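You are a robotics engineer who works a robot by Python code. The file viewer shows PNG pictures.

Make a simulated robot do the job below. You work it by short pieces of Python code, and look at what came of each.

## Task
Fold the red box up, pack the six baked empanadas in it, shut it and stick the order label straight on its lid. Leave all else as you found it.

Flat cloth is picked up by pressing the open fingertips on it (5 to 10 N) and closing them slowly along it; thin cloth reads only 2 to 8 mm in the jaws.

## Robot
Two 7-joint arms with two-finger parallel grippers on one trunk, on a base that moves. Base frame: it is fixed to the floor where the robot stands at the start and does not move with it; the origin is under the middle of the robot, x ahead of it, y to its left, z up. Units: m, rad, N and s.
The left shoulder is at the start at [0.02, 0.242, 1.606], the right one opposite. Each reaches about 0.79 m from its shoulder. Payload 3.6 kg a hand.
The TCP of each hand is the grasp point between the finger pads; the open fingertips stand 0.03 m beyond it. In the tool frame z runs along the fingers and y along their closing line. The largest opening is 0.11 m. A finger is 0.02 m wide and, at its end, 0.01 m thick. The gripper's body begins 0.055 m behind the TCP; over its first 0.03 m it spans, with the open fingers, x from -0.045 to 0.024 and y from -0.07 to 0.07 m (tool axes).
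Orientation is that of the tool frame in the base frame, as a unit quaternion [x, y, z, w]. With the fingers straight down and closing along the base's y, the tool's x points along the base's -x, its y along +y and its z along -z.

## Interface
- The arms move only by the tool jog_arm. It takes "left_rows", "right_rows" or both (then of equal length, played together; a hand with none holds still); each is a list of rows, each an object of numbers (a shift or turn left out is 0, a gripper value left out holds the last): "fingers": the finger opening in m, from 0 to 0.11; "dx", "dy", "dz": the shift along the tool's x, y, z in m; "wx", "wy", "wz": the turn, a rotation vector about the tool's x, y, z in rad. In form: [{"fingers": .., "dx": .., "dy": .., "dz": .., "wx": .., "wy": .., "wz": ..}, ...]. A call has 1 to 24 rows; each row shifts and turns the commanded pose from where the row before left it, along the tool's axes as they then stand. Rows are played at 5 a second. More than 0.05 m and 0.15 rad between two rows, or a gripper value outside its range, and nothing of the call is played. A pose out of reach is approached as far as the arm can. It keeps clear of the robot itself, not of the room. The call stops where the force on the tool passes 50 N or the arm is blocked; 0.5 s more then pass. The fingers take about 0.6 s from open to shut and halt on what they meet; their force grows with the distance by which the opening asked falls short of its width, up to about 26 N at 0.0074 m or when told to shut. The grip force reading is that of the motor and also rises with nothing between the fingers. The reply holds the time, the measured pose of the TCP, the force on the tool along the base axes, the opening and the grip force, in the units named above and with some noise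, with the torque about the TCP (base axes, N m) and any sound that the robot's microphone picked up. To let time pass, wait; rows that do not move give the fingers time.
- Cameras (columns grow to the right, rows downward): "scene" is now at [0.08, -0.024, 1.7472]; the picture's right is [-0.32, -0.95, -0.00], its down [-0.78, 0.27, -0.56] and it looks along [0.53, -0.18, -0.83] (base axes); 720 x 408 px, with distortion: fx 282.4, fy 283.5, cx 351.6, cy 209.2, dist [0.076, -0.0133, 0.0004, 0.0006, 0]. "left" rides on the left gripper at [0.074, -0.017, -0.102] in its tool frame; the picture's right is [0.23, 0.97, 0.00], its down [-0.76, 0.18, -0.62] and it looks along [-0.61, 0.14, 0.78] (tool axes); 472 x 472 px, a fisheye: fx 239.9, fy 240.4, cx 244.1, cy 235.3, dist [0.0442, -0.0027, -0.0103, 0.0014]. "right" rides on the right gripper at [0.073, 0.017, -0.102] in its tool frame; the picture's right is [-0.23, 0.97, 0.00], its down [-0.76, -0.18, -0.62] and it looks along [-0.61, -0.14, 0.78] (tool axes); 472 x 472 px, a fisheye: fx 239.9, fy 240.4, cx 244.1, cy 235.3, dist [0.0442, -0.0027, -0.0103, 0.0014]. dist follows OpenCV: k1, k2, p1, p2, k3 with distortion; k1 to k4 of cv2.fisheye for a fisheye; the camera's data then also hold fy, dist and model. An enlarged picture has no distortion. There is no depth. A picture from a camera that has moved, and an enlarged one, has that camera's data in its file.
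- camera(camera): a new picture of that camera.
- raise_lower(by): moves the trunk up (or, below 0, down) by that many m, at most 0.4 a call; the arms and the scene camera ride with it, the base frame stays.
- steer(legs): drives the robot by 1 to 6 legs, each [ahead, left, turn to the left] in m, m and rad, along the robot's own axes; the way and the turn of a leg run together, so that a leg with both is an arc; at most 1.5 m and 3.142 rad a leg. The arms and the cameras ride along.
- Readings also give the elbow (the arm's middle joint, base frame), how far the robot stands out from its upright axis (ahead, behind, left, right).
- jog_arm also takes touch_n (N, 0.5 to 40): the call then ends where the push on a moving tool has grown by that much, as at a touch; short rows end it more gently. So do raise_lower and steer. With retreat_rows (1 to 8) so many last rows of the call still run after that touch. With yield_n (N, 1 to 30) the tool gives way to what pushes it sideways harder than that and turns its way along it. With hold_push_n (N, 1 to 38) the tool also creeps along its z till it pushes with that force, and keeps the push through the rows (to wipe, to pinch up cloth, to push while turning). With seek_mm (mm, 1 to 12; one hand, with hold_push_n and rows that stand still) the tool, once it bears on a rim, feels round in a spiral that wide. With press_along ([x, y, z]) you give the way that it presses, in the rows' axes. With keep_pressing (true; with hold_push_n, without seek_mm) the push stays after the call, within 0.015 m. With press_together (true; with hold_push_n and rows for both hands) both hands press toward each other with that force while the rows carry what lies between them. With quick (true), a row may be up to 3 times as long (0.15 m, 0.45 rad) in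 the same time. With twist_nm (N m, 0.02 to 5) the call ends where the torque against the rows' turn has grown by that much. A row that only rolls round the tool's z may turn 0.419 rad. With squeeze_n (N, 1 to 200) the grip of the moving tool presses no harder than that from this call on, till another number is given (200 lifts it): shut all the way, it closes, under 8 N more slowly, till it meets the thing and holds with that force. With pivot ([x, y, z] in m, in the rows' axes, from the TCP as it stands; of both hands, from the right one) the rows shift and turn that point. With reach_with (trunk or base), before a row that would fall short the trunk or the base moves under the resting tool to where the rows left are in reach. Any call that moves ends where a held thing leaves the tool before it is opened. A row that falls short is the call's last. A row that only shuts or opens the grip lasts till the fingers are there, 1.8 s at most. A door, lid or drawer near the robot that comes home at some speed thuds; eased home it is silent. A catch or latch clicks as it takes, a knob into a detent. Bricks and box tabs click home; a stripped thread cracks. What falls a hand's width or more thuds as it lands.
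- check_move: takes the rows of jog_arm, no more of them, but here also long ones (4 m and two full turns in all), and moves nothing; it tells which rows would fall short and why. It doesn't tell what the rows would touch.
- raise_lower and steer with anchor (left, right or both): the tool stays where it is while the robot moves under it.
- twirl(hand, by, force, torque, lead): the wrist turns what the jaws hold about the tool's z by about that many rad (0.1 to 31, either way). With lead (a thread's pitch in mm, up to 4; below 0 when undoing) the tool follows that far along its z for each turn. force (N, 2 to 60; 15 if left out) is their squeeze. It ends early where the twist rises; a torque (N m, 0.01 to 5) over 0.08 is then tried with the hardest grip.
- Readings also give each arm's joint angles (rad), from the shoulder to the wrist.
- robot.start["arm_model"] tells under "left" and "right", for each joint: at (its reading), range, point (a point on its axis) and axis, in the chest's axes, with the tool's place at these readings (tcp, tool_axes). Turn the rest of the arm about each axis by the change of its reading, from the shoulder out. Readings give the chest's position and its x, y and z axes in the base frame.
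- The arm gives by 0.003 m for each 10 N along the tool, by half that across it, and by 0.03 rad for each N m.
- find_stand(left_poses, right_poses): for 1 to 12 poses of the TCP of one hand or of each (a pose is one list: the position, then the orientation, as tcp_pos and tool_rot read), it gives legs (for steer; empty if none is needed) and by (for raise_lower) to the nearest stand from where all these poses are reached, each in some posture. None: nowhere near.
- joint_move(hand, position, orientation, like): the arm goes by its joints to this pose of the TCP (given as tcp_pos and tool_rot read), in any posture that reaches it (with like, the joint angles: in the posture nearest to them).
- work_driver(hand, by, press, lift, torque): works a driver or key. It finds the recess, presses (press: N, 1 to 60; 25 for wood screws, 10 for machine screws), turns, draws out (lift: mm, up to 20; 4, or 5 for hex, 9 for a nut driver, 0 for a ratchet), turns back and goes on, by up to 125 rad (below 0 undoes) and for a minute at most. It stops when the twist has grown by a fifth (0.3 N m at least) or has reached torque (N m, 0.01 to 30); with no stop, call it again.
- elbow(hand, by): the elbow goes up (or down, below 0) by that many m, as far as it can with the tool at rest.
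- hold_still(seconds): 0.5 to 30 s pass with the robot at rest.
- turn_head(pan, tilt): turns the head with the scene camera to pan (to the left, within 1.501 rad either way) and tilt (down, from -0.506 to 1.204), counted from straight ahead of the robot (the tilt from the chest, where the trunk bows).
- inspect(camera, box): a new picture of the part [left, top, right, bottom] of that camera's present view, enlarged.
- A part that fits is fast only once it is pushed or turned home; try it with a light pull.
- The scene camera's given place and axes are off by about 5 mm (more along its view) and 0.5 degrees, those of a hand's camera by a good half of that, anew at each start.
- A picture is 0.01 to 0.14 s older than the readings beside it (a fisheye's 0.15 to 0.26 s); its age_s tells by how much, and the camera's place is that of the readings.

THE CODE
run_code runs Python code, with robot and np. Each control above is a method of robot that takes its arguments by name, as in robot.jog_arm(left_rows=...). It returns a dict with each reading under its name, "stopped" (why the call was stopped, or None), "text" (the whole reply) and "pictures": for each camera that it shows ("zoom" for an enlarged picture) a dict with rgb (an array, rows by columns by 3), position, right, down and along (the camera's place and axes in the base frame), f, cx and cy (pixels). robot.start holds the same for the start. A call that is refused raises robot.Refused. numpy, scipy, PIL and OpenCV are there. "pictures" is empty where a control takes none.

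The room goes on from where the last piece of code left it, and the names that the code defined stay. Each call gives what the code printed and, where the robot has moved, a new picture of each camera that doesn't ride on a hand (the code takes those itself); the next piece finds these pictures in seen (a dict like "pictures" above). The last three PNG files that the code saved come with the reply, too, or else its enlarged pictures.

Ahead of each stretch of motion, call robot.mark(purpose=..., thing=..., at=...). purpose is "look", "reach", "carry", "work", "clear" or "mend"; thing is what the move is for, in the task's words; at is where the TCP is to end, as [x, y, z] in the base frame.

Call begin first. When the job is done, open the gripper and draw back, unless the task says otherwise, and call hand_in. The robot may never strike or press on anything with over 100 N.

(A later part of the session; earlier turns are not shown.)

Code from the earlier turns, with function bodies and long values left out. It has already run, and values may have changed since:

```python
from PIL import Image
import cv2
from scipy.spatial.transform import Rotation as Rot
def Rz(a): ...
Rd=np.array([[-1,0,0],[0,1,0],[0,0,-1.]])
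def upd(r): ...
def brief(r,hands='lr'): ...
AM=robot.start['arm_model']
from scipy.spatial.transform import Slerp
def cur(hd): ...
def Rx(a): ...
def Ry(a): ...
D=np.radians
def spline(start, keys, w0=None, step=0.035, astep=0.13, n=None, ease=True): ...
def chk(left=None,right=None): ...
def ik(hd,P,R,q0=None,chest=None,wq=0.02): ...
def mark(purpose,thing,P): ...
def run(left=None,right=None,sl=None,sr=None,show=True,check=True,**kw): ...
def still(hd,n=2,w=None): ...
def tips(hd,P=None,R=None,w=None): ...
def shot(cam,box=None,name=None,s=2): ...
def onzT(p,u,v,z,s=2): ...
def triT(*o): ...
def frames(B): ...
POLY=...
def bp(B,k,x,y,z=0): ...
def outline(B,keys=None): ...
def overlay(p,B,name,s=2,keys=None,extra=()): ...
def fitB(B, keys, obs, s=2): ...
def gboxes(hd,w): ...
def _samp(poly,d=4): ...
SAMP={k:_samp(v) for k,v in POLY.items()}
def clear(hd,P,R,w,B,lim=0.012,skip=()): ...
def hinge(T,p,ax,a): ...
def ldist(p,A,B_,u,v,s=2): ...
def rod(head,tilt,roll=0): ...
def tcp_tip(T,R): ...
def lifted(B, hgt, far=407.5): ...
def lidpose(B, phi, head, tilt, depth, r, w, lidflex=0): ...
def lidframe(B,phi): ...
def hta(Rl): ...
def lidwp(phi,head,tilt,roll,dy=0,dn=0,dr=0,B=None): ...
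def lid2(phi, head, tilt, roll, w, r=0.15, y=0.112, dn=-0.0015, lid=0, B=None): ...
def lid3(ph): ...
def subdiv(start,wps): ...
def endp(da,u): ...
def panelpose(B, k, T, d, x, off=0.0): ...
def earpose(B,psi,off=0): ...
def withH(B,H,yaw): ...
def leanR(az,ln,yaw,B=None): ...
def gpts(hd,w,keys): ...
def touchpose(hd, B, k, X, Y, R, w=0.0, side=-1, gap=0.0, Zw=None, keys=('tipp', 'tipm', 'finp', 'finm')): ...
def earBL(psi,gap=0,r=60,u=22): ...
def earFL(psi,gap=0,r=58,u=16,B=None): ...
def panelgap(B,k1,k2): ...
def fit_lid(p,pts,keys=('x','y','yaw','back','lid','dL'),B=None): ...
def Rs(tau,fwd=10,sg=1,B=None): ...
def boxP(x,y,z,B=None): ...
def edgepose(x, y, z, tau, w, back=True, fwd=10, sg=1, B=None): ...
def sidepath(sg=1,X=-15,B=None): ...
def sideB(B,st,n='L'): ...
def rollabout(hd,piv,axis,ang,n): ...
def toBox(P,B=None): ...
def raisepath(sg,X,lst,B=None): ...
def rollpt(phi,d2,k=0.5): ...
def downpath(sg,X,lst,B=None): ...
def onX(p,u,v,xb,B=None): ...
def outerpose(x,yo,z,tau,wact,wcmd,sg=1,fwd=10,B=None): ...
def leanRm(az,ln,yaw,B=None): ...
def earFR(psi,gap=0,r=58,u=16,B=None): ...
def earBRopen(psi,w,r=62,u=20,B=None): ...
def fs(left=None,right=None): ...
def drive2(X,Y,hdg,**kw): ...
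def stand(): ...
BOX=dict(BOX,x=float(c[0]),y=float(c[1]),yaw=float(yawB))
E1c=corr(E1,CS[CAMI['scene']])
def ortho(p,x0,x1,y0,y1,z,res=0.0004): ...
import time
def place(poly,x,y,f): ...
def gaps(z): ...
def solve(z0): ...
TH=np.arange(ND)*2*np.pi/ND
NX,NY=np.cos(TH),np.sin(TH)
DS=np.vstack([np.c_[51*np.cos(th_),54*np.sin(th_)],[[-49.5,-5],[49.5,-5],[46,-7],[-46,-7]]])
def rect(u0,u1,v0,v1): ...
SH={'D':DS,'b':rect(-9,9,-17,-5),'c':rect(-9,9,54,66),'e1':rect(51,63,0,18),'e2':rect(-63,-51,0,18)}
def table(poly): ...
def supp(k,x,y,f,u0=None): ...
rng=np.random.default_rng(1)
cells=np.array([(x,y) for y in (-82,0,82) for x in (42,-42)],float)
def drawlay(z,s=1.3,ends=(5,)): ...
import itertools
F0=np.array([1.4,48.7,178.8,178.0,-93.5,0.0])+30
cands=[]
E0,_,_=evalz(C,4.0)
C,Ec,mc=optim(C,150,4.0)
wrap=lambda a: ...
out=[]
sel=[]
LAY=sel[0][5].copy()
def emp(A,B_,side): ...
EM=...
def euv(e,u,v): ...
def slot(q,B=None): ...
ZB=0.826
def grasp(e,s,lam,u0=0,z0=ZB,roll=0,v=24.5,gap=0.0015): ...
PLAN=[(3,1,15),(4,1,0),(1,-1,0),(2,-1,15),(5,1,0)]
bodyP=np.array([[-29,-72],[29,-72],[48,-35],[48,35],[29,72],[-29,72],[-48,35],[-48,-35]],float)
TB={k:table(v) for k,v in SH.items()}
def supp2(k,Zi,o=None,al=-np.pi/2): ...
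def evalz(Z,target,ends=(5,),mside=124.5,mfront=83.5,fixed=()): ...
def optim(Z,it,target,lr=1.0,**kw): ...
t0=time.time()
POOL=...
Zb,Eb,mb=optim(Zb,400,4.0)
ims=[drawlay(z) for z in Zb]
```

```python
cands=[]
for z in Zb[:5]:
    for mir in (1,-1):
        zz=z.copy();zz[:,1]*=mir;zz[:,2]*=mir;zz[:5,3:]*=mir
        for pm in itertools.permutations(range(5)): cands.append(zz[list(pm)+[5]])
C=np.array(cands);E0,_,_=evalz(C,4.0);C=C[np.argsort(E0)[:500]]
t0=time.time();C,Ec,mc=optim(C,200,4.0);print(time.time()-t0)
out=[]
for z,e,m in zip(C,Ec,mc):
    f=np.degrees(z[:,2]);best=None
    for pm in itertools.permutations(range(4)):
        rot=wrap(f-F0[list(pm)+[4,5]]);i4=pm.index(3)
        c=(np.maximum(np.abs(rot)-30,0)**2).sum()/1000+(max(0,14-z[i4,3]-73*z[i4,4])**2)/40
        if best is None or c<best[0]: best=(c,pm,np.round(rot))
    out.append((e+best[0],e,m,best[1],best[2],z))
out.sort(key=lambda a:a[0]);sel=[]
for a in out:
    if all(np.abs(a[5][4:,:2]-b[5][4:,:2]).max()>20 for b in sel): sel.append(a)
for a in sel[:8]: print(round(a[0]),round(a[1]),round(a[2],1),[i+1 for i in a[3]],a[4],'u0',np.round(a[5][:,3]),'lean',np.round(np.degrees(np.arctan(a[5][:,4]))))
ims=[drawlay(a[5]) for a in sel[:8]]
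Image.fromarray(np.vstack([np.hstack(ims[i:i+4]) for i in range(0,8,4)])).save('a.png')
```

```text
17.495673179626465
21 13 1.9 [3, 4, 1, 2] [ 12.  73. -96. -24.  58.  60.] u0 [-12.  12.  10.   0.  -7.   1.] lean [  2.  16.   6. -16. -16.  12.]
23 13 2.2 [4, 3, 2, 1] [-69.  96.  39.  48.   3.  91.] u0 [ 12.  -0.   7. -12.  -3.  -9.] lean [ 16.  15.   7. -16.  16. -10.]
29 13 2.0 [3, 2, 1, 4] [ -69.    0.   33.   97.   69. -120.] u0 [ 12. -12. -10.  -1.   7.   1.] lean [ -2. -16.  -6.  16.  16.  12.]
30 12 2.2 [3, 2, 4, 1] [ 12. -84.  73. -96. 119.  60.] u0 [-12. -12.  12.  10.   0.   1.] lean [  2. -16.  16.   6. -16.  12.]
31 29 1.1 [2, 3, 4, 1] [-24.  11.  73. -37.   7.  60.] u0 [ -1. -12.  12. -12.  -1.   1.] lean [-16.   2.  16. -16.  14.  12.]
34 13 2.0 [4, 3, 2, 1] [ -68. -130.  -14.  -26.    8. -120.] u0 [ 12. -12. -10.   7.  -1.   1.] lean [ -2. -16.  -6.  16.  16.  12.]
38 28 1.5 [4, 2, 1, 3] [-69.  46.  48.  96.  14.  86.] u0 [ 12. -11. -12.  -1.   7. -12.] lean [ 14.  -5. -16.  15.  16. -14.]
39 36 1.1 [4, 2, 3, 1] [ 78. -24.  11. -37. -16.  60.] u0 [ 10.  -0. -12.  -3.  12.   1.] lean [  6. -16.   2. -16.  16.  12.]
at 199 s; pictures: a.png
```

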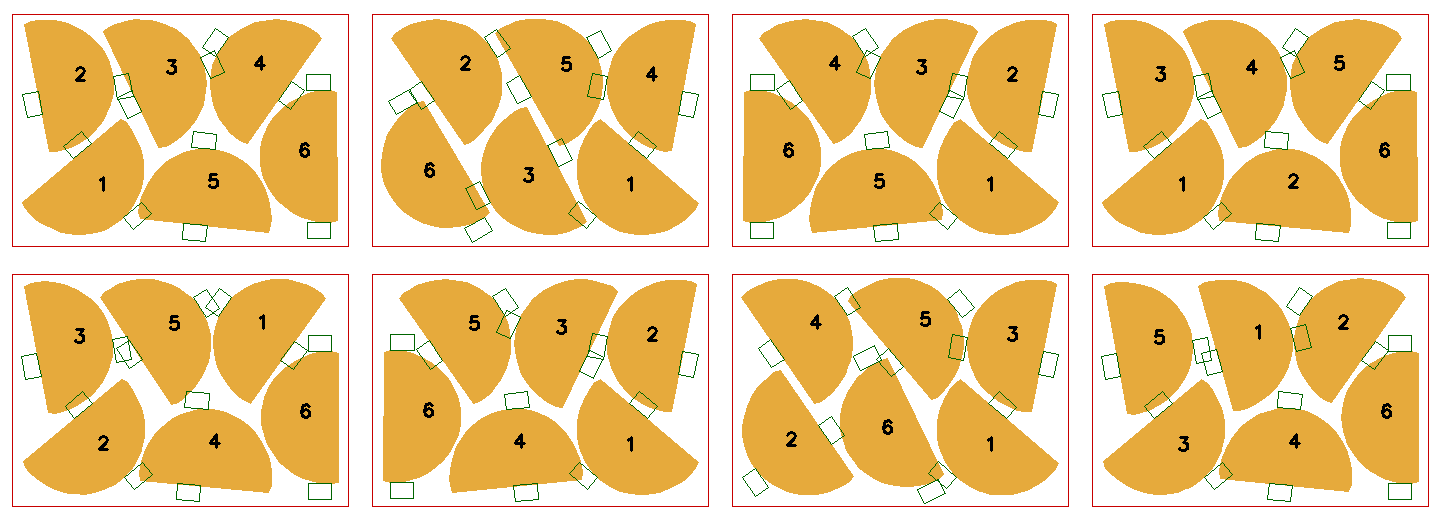

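```python
SH.update({'e1':rect(50,62,4,22),'e2':rect(-62,-50,4,22),'fue':rect(-72,72,3,23),'bodye':bodyP[:,::-1]+[0,13]});TB={k:table(v) for k,v in SH.items()}
PREF=np.array([[0,0],[2,.27],[0,0],[0,-.25],[0,.27],[0,-.1]])
def optim2(z,it=600,target=4.0,**kw):
    Z=z[None].copy();m=np.zeros_like(Z);sc=np.array([1,1,1/900.,1.,1/3000.]);fx=kw.get('fixed',())
    for t in range(it):
        E_,G,mn=evalz(Z,target,**kw);G[0,:,3]+=0.03*(Z[0,:,3]-PREF[:,0]);G[0,:,4]+=150*(Z[0,:,4]-PREF[:,1])
        for i in fx: G[0,i]=0
        m=0.75*m+G*sc*0.03;Z=Z-m;Z[:,:,3]=np.clip(Z[:,:,3],-12,12);Z[:,:,4]=np.clip(Z[:,:,4],-0.28,0.28)
    E_,G,mn=evalz(Z,target,**kw);print('E',E_.round(1),'min gap',mn.round(1));return Z[0]
LAY=optim2(sel[1][5],1200)
def showlay(L): print(np.round(np.c_[L[:,:2],wrap(np.degrees(L[:,2])),L[:,3],np.degrees(np.arctan(L[:,4]))],1))
showlay(LAY)
Image.fromarray(drawlay(LAY)).resize((720,520)).save('a.png')
PLAN=[(3,1),(4,1),(2,-1),(1,-1),(5,1)]
for i,(n,s) in enumerate(PLAN):
    lam=s*np.degrees(np.arctan(LAY[i,4]))
    g=grasp(EM[n],s,lam,LAY[i,3]);q=grasp(slot(LAY[i]),s,lam,LAY[i,3],z0=0.8235)
    print(n,'lam',round(lam),'pick',g[0],round(wrap(EM[n]['f']+90*s)),'place',q[0],round(wrap(slot(LAY[i])['f']+90*s)),[c for c in clear('left',q[0],q[1],0.066,BOX,0.006,skip=('base',)) if c[2]!='table'])
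    for P,R in (g,q):
        qq,err,el=ik('left',P,R);print('   ik',round(err,4),np.round(el,3),np.round(qq,2))
print(AM['left']['range'])
```

```text
E [16.3] min gap [1.9]
[[-46.1 -64.7 139.4   0.2   0. ]
 [ 47.1  62.4 -55.1   2.   15.1]
 [-39.5  13.6 117.8   5.3   0. ]
 [ 38.6 -80.9  78.7  -9.4 -15.6]
 [ 46.1 -15.6 -60.3  -3.1  15.1]
 [-34.1  90.5 120.5  -0.1  -5.7]]
3 lam 0 pick [0.1727 0.4442 0.8575] -91 place [-0.0828  0.0553  0.855 ] -161 [(0.2, 'carm', 'front'), (1.3, 'finm', 'front'), (4.6, 'tipm', 'front')]
   ik 0.0 [-0.075  0.587  1.094] [ 0.48  0.8  -0.43  1.29  1.43 -1.78 -0.43]
   ik 0.0 [-0.108  0.344  1.056] [ 0.75  0.04 -1.1   1.31  1.26 -1.98 -0.62]
4 lam 15 pick [0.2153 0.5618 0.8591] -91 place [0.0518 0.1173 0.8566] 5 []
   ik 0.0001 [-0.065  0.596  1.111] [ 0.51  0.83 -0.09  0.79  1.57 -1.69 -1.1 ]
   ik 0.0 [-0.123  0.374  1.034] [ 0.6   0.08 -0.69  1.31  0.78 -1.95  1.86]
2 lam 0 pick [0.1283 0.5589 0.8575] -41 place [-0.0326  0.1193  0.855 ] -2 []
   ik 0.0 [-0.135  0.664  1.106] [ 0.04  0.95 -0.06  1.46  1.48 -1.71  0.27]
   ik 0.0 [-0.151  0.382  1.016] [ 0.5   0.05 -0.66  1.46  1.08 -2.21  1.92]
1 lam 16 pick [0.0673 0.4552 0.8591] -89 place [-0.031   0.0102  0.8566] -42 [(-2.1, 'carm', 't1R'), (-2.1, 'carm', 't2R'), (1.5, 'finm', 't2R'), (3.3, 'carm', 'sR'), (3.6, 'finm', 't1R'), (4.9, 'body', 't1R'), (4.9, 'finm', 'eBR'), (5.0, 'body', 't2R'), (5.5, 'body', 'sR')]
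   ik 0.0 [-0.181  0.655  1.069] [-0.11  0.78  0.05  1.75  1.5  -1.67 -0.47]
   ik 0.0 [-0.131  0.327  1.049] [ 0.69 -0.05 -0.94  1.2   0.81 -1.7   1.2 ]
5 lam 15 pick [0.2827 0.4082 0.8591] -3 place [0.0167 0.0512 0.8566] -1 []
   ik 0.0001 [-0.032  0.508  1.108] [ 0.78  0.61 -0.5   0.83  1.07 -1.38  0.78]
   ik 0.0 [-0.132  0.323  1.05 ] [ 0.68 -0.07 -0.79  1.13  0.73 -1.88  1.84]
[[-1.15192, 2.96706], [-0.40143, 2.56563], [-2.56563, 2.56563], [0.03491, 2.51327], [-2.86234, 2.86234], [-2.86234, 2.86234], [-3.00197, 3.00197]]
at 199 s; pictures: a.png
```

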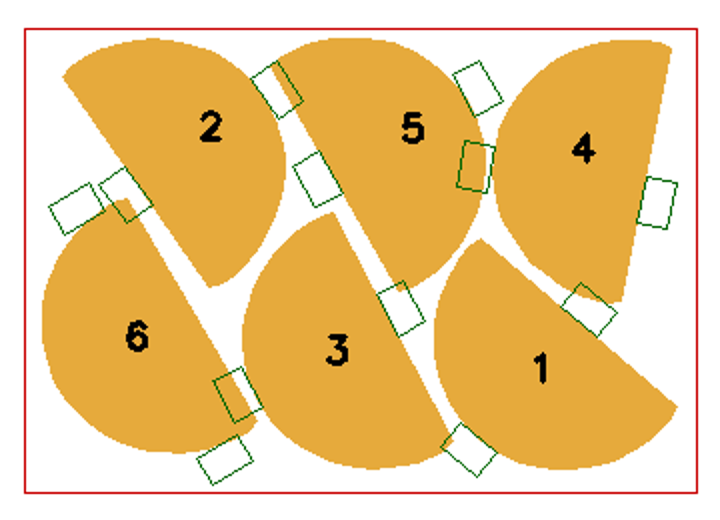

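```python
PL,RL=cur('left');PR,RR=cur('right')
g=grasp(EM[3],1,0,0)
hv=(g[0]+[0,0,0.05],g[1],0.078)
kl=[(PL+[0,0,0.06]-0.01*RL[:,2],RL,0.034),(PL+[0.005,0.025,0.1],RL,0.04),(np.array([0.13,0.38,0.955]),Rz(D(-72))@Ry(-D(3))@Rd,0.07),hv]
kr=[(PR+[0,0,0.06]-0.01*RR[:,2],RR,0.034),(PR+[-0.015,-0.015,0.1],RR,0.034),(boxP(-45,-290,165),RR,0.034)]
wl=spline((PL,RL),kl,0.034);wr=spline((PR,RR),kr,0.034)
for hd,W in (('left',wl),('right',wr)):
    for q in W:
        c=clear(hd,q[0],q[1],q[2],BOX,0.006)
        if c: print(hd,q[0],c)
mark('reach','empanada 1',hv[0])
r=run(left=wl+[wl[-1]],right=wr)
pl=shot('left',None,'a.png')
p=shot('scene',[230,55,430,275],'b.png')
```

```text
t=202.2 stopped=None
left P=[0.1722 0.4439 0.9093] z=[ 0.004  0.002 -1.   ] y=[ 1.    -0.016  0.004] F=[-0.1  0.7  0.5] T=[0.01 0.02 0.04] w=0.0778 g=0.1
right P=[-0.1963 -0.1412  0.986 ] z=[ 0.147 -0.082 -0.986] y=[0.503 0.864 0.003] F=[-0.1  0.1  0.1] T=[0.01 0.01 0.  ] w=0.0342 g=0.0
left joints allow a turn about the tool's z of: [2.618, -3.316]
right joints allow a turn about the tool's z of: [1.222, -4.712]
at 202 s; pictures: scene, a.png, b.png
```

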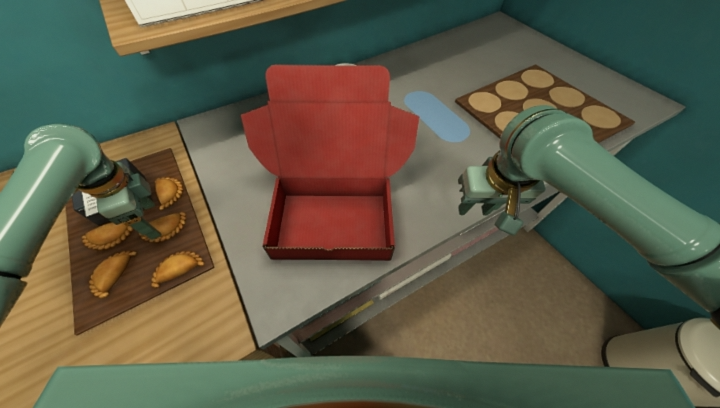

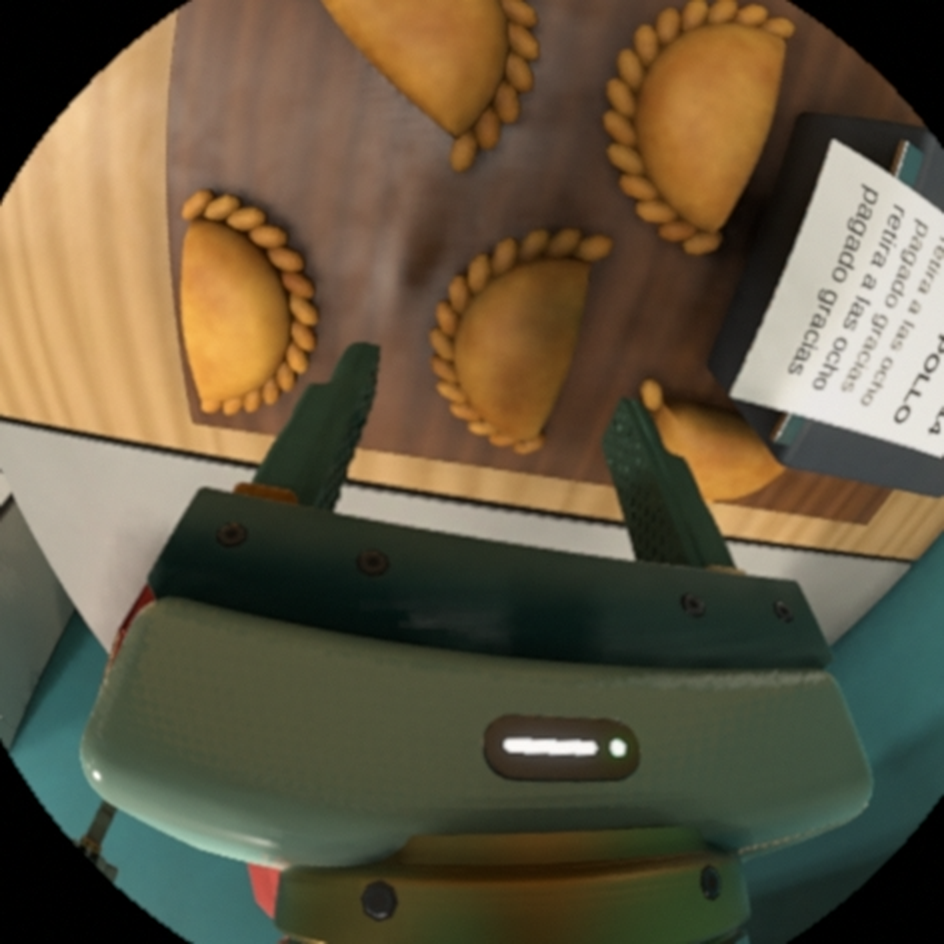

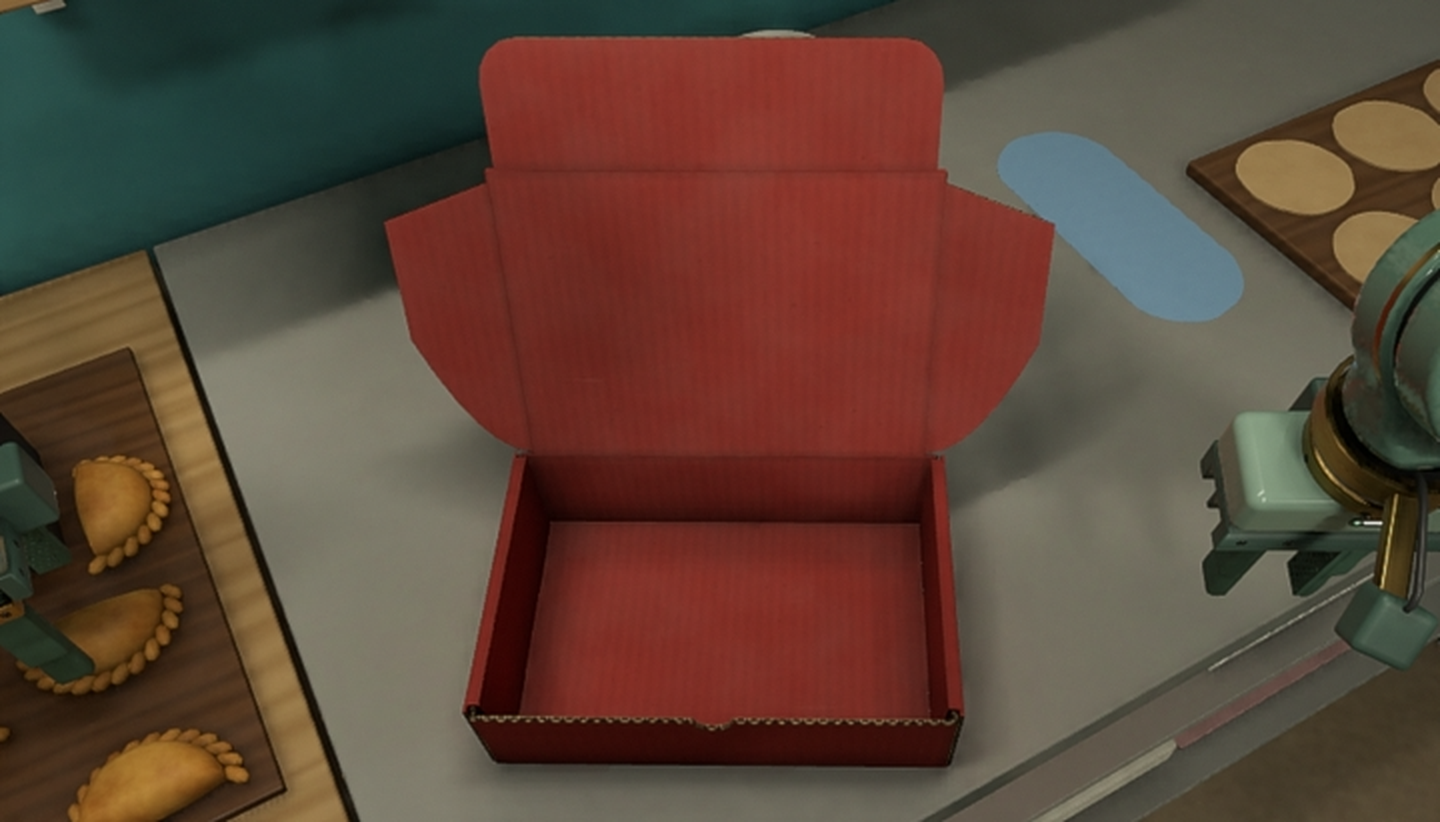

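```python
obs=[(p,'dL',312.5,190,0,385,222),(p,'dR',312.5,-190,0,1055,225),(p,'base',89,130,1.5,550,521),(p,'base',89,-130,1.5,920,524),(p,'base',-92,136,-1.2,495,762),(p,'base',-92,-136,-1.2,949,766),(p,'front',-163.3,135,0,470,718),(p,'front',-163.3,-135,0,958,720),(p,'lid',163.3,126.7,1.5,527,456),(p,'lid',163.3,-126.7,1.5,930,458)]
B2=fitB(BOX,['x','y','yaw','front','back','lid'],obs);print(BOX['x'],BOX['y'],BOX['yaw'])
def drawemp(im,e,x1,y1,res=0.0004,col=(0,255,0)):
    q=np.array([euv(e,u,v) for u,v in DS[[*range(31),31,34,33,32]]]);cv2.polylines(im,[np.round(np.c_[(y1-q[:,1])/res,(x1-q[:,0])/res]).astype(np.int32)],True,col,1)
im=ortho(pl,0.02,0.36,0.36,0.62,0.832)
for e in EM.values(): drawemp(im,e,0.36,0.62)
Image.fromarray(im).save('a.png')
for n,a,b in (('3L',(pl,596,248),(E1c,754,438)),('2R',(pl,463,153),(E1c,693,535)),('1L',(pl,196,206),(E1c,732,721)),('4R',(pl,702,242),(E1c,734,375)),('5N',(pl,652,395),(E1c,873,356)),('lab',(pl,729,395),(E1c,773,292)),('lab',(pl,833,139),(E1c,612,306)),('bd',(pl,192,422),(E1c,990,745))): print(n,*triT(a,b))
```

```text
{'x': -0.0094, 'y': 0.088, 'yaw': -0.5295, 'front': 86.2179, 'back': 89.8822, 'lid': -22.8516} res [ 0.3  0.8 -0.9 -0.   0.1 -0.1  0.  -0.4  3.2  0.6 -2.6  0.5  0.3 -0.4 -0.7  0.5  3.1  0.1 -2.6  0.2]
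-0.010578542963550656 0.08790714152583982 -0.5278221407947654
3L [0.2014 0.4902 0.828 ] [0.0015 0.0015]
2R [0.1451 0.5133 0.8288] [0.0008 0.0008]
1L [0.0427 0.483  0.8319] [0.0009 0.0009]
4R [0.2436 0.5052 0.8259] [0.0013 0.0013]
5N [0.2457 0.4349 0.8319] [0.0018 0.0018]
lab [0.233  0.4728 0.9008] [0.002 0.002]
lab [0.2518 0.5574 0.8743] [0.0008 0.0008]
bd [0.0257 0.3699 0.8244] [0.0009 0.0009]
at 202 s; pictures: a.png
```

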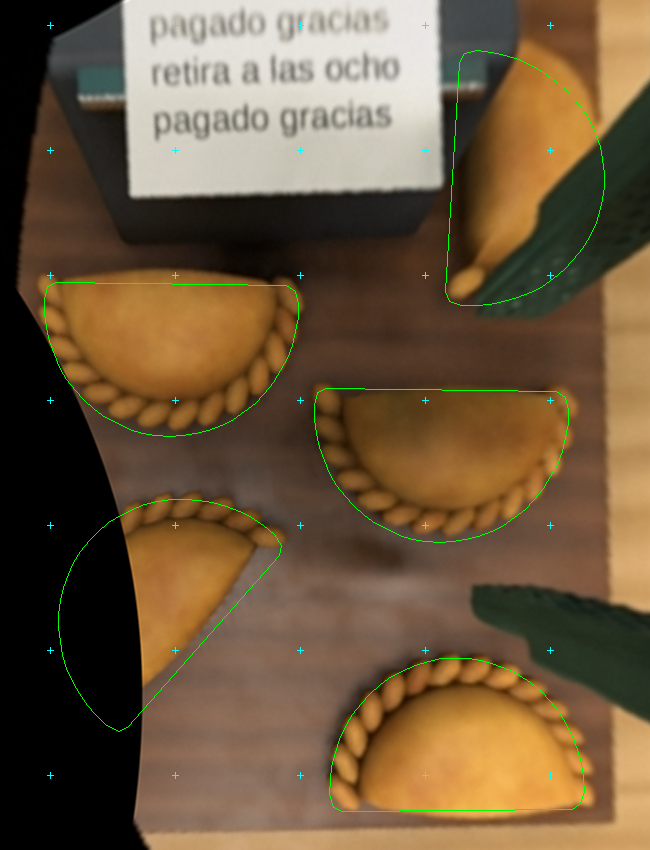

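```python
BOX=dict(BOX,x=-0.0099,y=0.088,yaw=-0.529,front=85.3,back=88.5,lid=-21.5)
EM[3]['M']=EM[3]['M']+[0.0015,0];EM[4]['M']=EM[4]['M']+[0.0025,0];EM[2]['M']=EM[2]['M']+[0.001,0];EM[5]['M']=EM[5]['M']+[0.0015,0]
ZB=0.8248
def descend(hd,g,w,n=4):
    P,R=cur(hd);sl=Slerp([0,1],Rot.from_matrix(np.array([R,g[1]])));out=[]
    for u in {3:(0.5,0.87,1),4:(0.36,0.7,0.92,1),5:(0.27,0.55,0.79,0.94,1)}[n]:
        Pq=P+(g[0]-P)*u;k=min(1,u*1.8);lat=(g[0]-P)-g[1][:,2]*((g[0]-P)@g[1][:,2])
        out.append((Pq+lat*(k-u),sl(k).as_matrix(),w))
    return out
def shut(hd,sq=10):
    r=upd(robot.jog_arm(**{hd+'_rows':[{'fingers':0.0}]},squeeze_n=sq));brief(r,hd[0]);return r
g=grasp(EM[3],1,0,0,z0=ZB)
mark('reach','empanada 1',g[0])
r=run(left=descend('left',g,0.076),touch_n=None) if False else run(left=descend('left',g,0.076),show=False)
brief(r,'l');print(g[0])
r=shut('left',10)
pl=shot('left',None,'a.png')
```

```text
t=203.3 stopped=None
left P=[0.1735 0.443  0.8579] z=[ 0.  0. -1.] y=[ 1.    -0.017  0.   ] F=[-0.   0.7 10.2] T=[0.02 0.26 0.01] w=0.0758 g=0.0
left joints allow a turn about the tool's z of: [2.443, -4.887]
[0.1742 0.444  0.8563]
t=205.2 stopped=None
left P=[0.1734 0.443  0.8579] z=[ 0.  0. -1.] y=[ 1.    -0.014  0.   ] F=[-0.8  1.2 10.7] T=[0.1  0.04 0.  ] w=0.0496 g=6.4
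left joints allow a turn about the tool's z of: [2.443, -4.887]
at 205 s; pictures: scene, a.png
```

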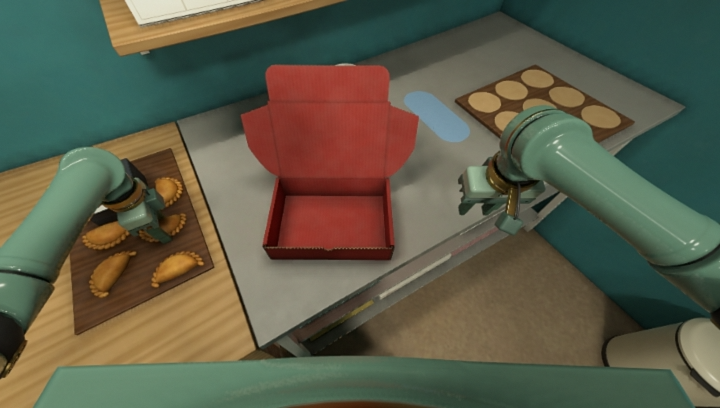

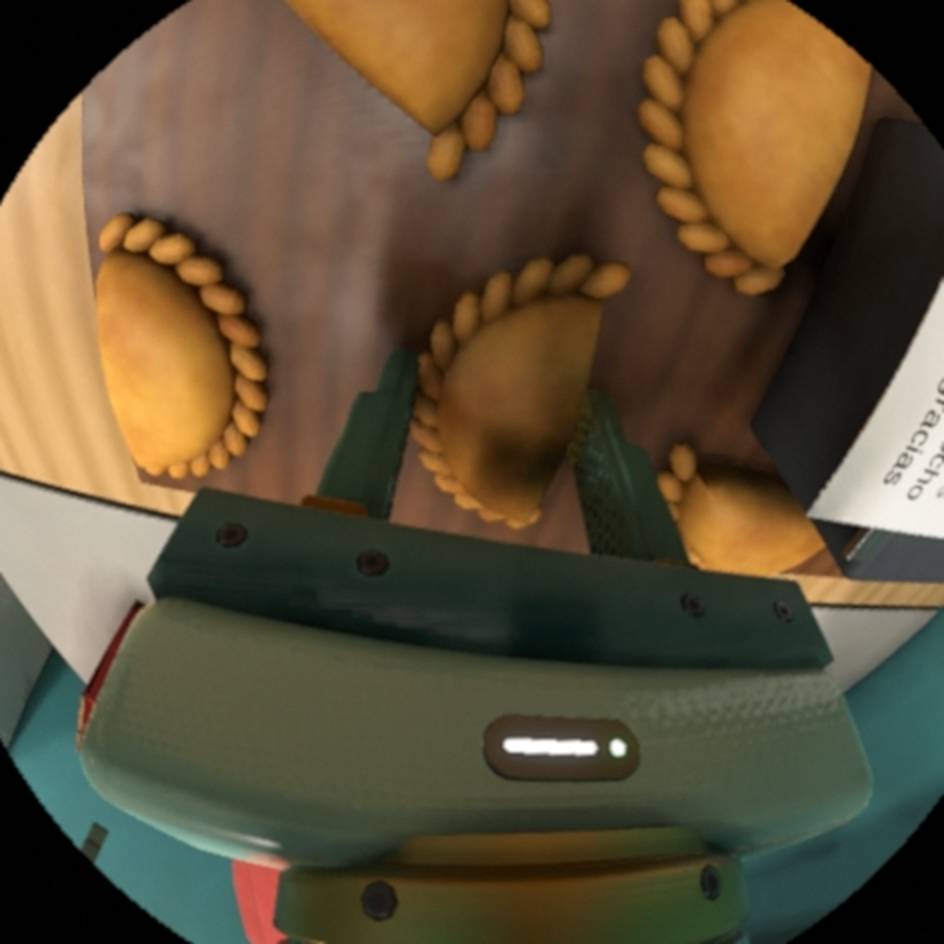

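```python
ZB=0.828
def grid(im,x1,y1,res,st=0.01):
    H,W=im.shape[:2]
    for x in np.arange(np.floor(x1/st)*st,x1-H*res,-st):
        for y in np.arange(np.floor(y1/st)*st,y1-W*res,-st):
            cv2.circle(im,(int(round((y1-y)/res)),int(round((x1-x)/res))),1,(0,255,255),-1)
im=ortho(pl,0.12,0.27,0.38,0.62,0.8335,0.0002);grid(im,0.27,0.62,0.0002)
for n in (3,4): drawemp(im,EM[n],0.27,0.62,0.0002)
Image.fromarray(im).save('a.png');print(tips('left'))
```

```text
[array([0.1982, 0.4426, 0.8279]), array([0.1486, 0.4434, 0.8279])]
at 205 s; pictures: a.png
```

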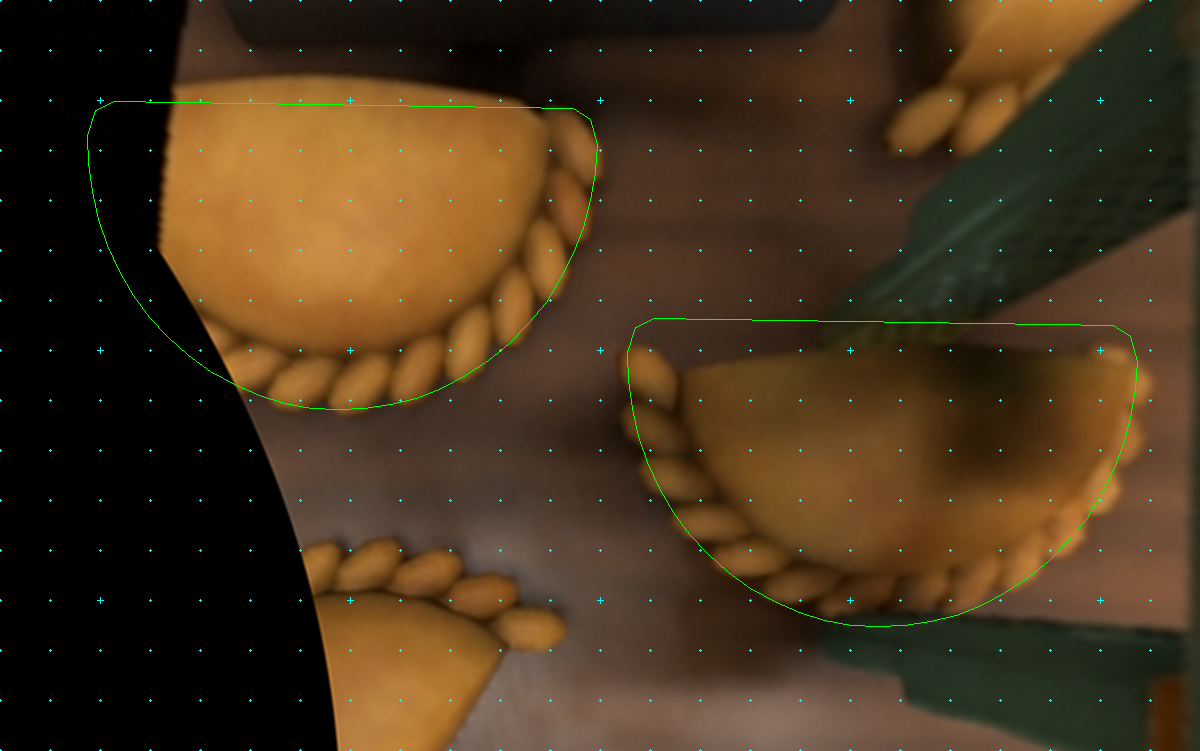

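```python
VG=20.5
def slerpR(R0,R1,t): return Slerp([0,1],Rot.from_matrix(np.array([R0,R1])))(t).as_matrix()
def carrykeys(start,q,zc=0.958,hov=0.05,via=None):
    P,R=start;Pq,Rq=q;up=-R[:,2];uq=-Rq[:,2]
    a=P+up*0.045;b=Pq+uq*(zc-Pq[2])/uq[2];m=a+(b-a)*0.45;m[2]=zc+0.005
    if via is not None: m[:2]=via
    return [(a,slerpR(R,Rq,0.04)),(m,slerpR(R,Rq,0.55)),(b+(m-b)*0.08+[0,0,-0.003],Rq),(Pq+uq*hov,Rq)]
def empclear(P,R,g0,e0,B=None):
    # lowest gap (mm) from the carried empanada's outline to the box's panels
    pts=np.array([np.r_[euv(e0,u,v),z] for u,v in DS[::3] for z in (ZB,ZB+0.012)]);loc=(pts-g0[0])@g0[1];w=loc@R.T+P
    F=frames(B or BOX);from scipy.spatial import cKDTree
    return min((round(float(cKDTree((SAMP[k]@F[k].T)[:,:3]).query(w)[0].min())*1000-1.5,1),k) for k in POLY if k!='base')
i=0;s=1;lam=0
q=grasp(slot(LAY[i]),s,lam,0,z0=0.8235,v=VG,gap=0.0007)
g0=cur('left');e0=dict(M=np.array([0.1939,0.4432]),f=179.0)
st=(g0[0]+[0,0,-0.0035],g0[1])
W=spline(st,carrykeys(st,q,hov=0.045),None,0.035)
for w_ in W: print(w_[0],[c for c in clear('left',w_[0],w_[1],0.05,BOX,0.006,skip=('base',)) if c[2]!='table'],empclear(w_[0],w_[1],g0,e0))
print(q[0],clear('left',q[0],q[1],0.058,BOX,0.008,skip=('base',)),empclear(*q,g0,e0))
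chk(left=W);
```

```text
[0.1734 0.443  0.8775] [] (218.3, 'sL')
[0.1731 0.4425 0.9035] [] (211.2, 'dL')
[0.1662 0.4318 0.9192] [] (195.3, 'dL')
[0.1517 0.4096 0.933 ] [] (171.3, 'dL')
[0.1322 0.3796 0.9446] [] (138.5, 'sL')
[0.1098 0.3451 0.9536] [] (98.0, 'sL')
[0.0869 0.3099 0.9598] [] (60.6, 'sL')
[0.0658 0.2775 0.9628] [] (38.0, 'sL')
[0.0473 0.249  0.963 ] [] (36.0, 't1L')
[0.0271 0.218  0.9627] [] (36.3, 't1L')
[0.006  0.1854 0.9622] [] (35.3, 't1L')
[-0.015   0.1531  0.9614] [] (43.4, 'front')
[-0.0346  0.123   0.9602] [] (41.3, 'front')
[-0.0517  0.0967  0.9586] [] (38.6, 'front')
[-0.065   0.0763  0.9566] [] (35.9, 'front')
[-0.0737  0.0628  0.9478] [] (27.9, 'front')
[-0.079   0.0547  0.9172] [] (14.8, 'front')
[-0.081   0.0516  0.8992] [] (11.2, 't2R')
[-0.081   0.0516  0.8542] [(3.7, 'tipm', 'table'), (3.7, 'tipp', 'table'), (4.5, 'carm', 'front'), (6.9, 'finm', 'front')] (9.5, 'front')
every row is in reach
at 205 s; pictures: scene
```

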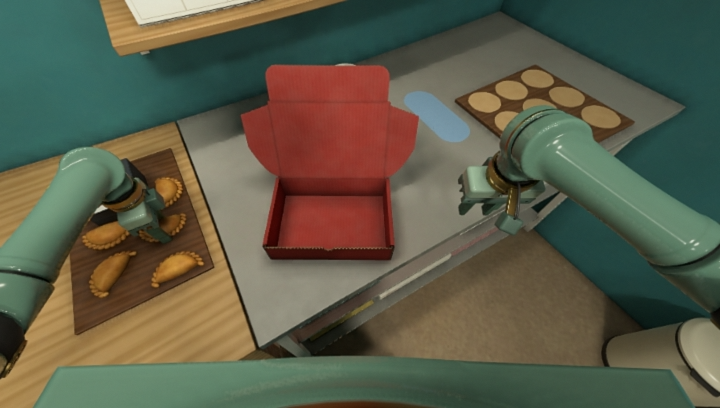

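```python
W=spline(st,carrykeys(st,q,zc=0.952,hov=0.04),None,0.035)
mark('carry','empanada 1',q[0])
r=run(left=W,sl=st);print(W[-1][0])
pl=shot('left',None,'a.png')
```

```text
t=209.3 stopped=None
left P=[-0.0824  0.0523  0.8954] z=[-0.002 -0.007 -1.   ] y=[ 0.323 -0.946  0.006] F=[ 0.2  0.2 -0.9] T=[-0.    0.01 -0.01] w=0.0418 g=8.5
right P=[-0.1963 -0.1399  0.9847] z=[ 0.147 -0.082 -0.986] y=[0.503 0.864 0.003] F=[0.8 0.5 0.7] T=[ 0.01  0.02 -0.03] w=0.0342 g=0.0
left joints allow a turn about the tool's z of: [2.443, -2.094]
[-0.081   0.0516  0.8942]
at 209 s; pictures: scene, a.png
```

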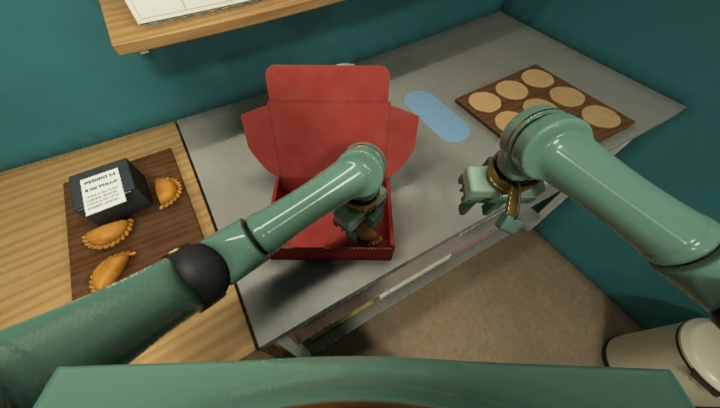

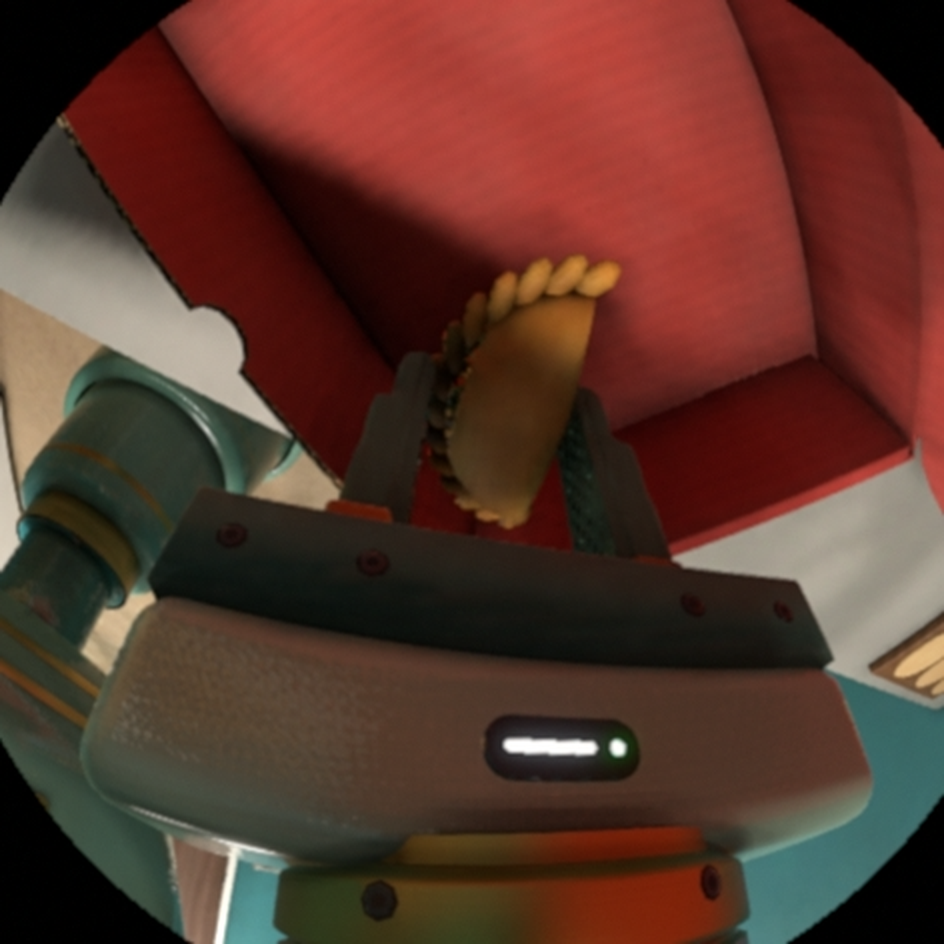

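```python
pz=shot('left',[185,115,335,280],'a.png')
ps=shot('scene',[335,205,400,255],'b.png')
pr=shot('right',None,'c.png')
```

```text
at 209 s; pictures: a.png, b.png, c.png
```

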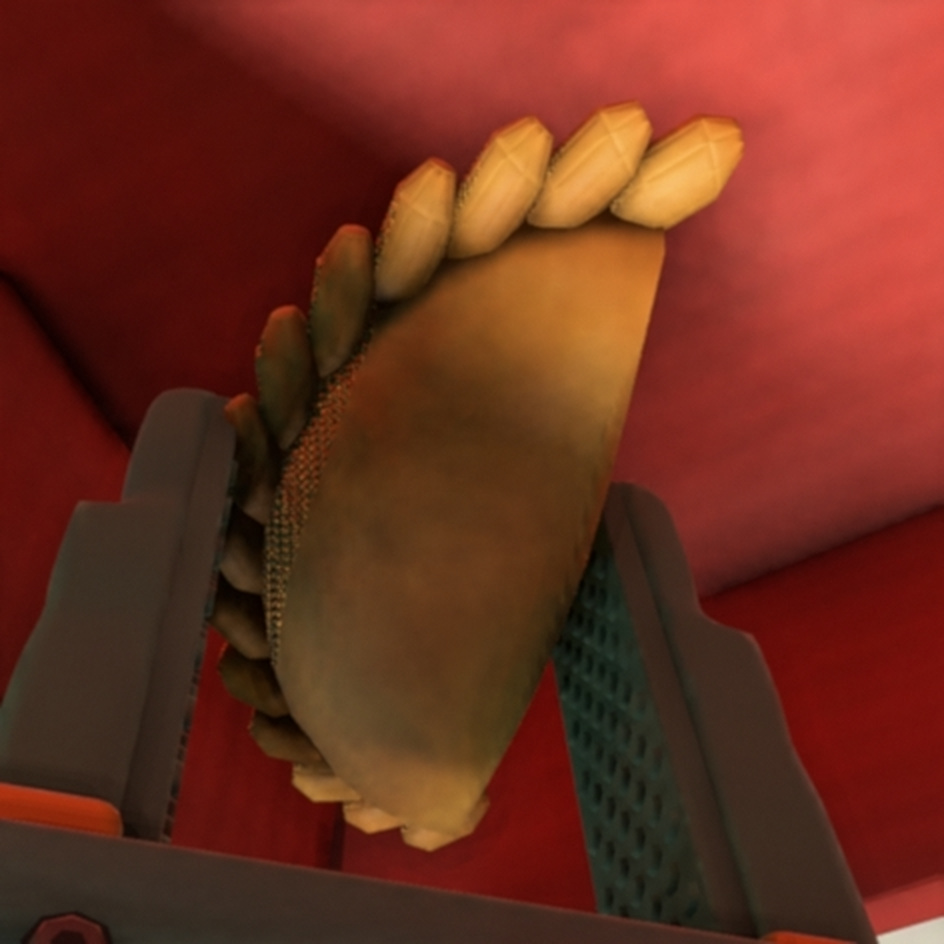

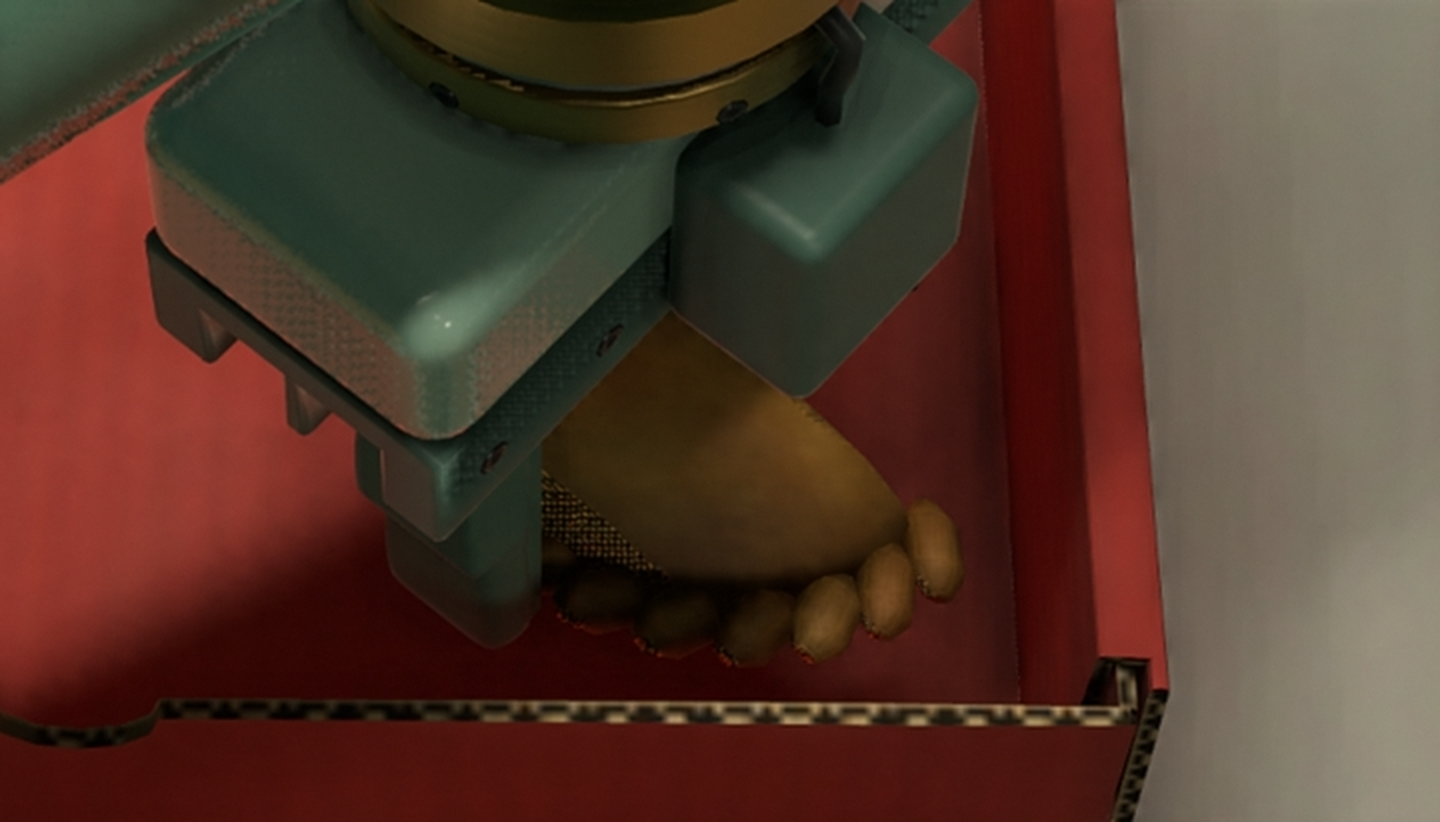

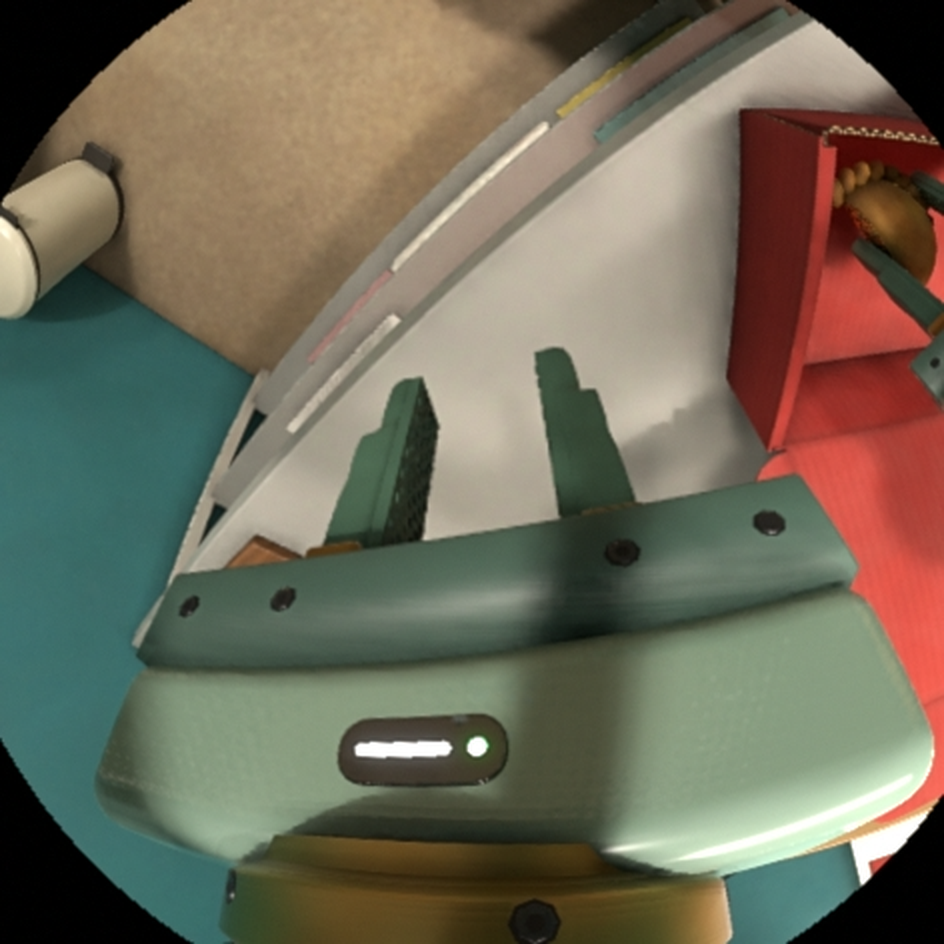

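```python
mark('carry','empanada 1',q[0])
qq=grasp(slot(LAY[0]),1,0,0,z0=0.8235,v=24,gap=0.001)
r=run(left=descend('left',qq,None,4),squeeze_n=3,show=False);brief(r,'l');print(qq[0])
mark('clear','empanada 1',qq[0])
r=run(left=still('left',2,w=0.064),show=False);brief(r,'l')
pz=shot('left',[185,115,335,280],'a.png')
pl=shot('left',None,'b.png')
```

```text
t=210.9 stopped=None
left P=[-0.0814  0.0556  0.8556] z=[ 0.001  0.004 -1.   ] y=[ 0.329 -0.944 -0.004] F=[ 0.9 -0.5 -1.4] T=[-0.   -0.04  0.  ] w=0.0446 g=4.5
left joints allow a turn about the tool's z of: [2.443, -1.92]
[-0.0821  0.0549  0.8545]
t=211.7 stopped=None
left P=[-0.0811  0.0552  0.8552] z=[ 0.001  0.004 -1.   ] y=[ 0.329 -0.944 -0.004] F=[-0.2 -0.1 -0.3] T=[-0.01  0.02 -0.04] w=0.0635 g=0.0
left joints allow a turn about the tool's z of: [2.443, -1.92]
at 212 s; pictures: scene, a.png, b.png
```

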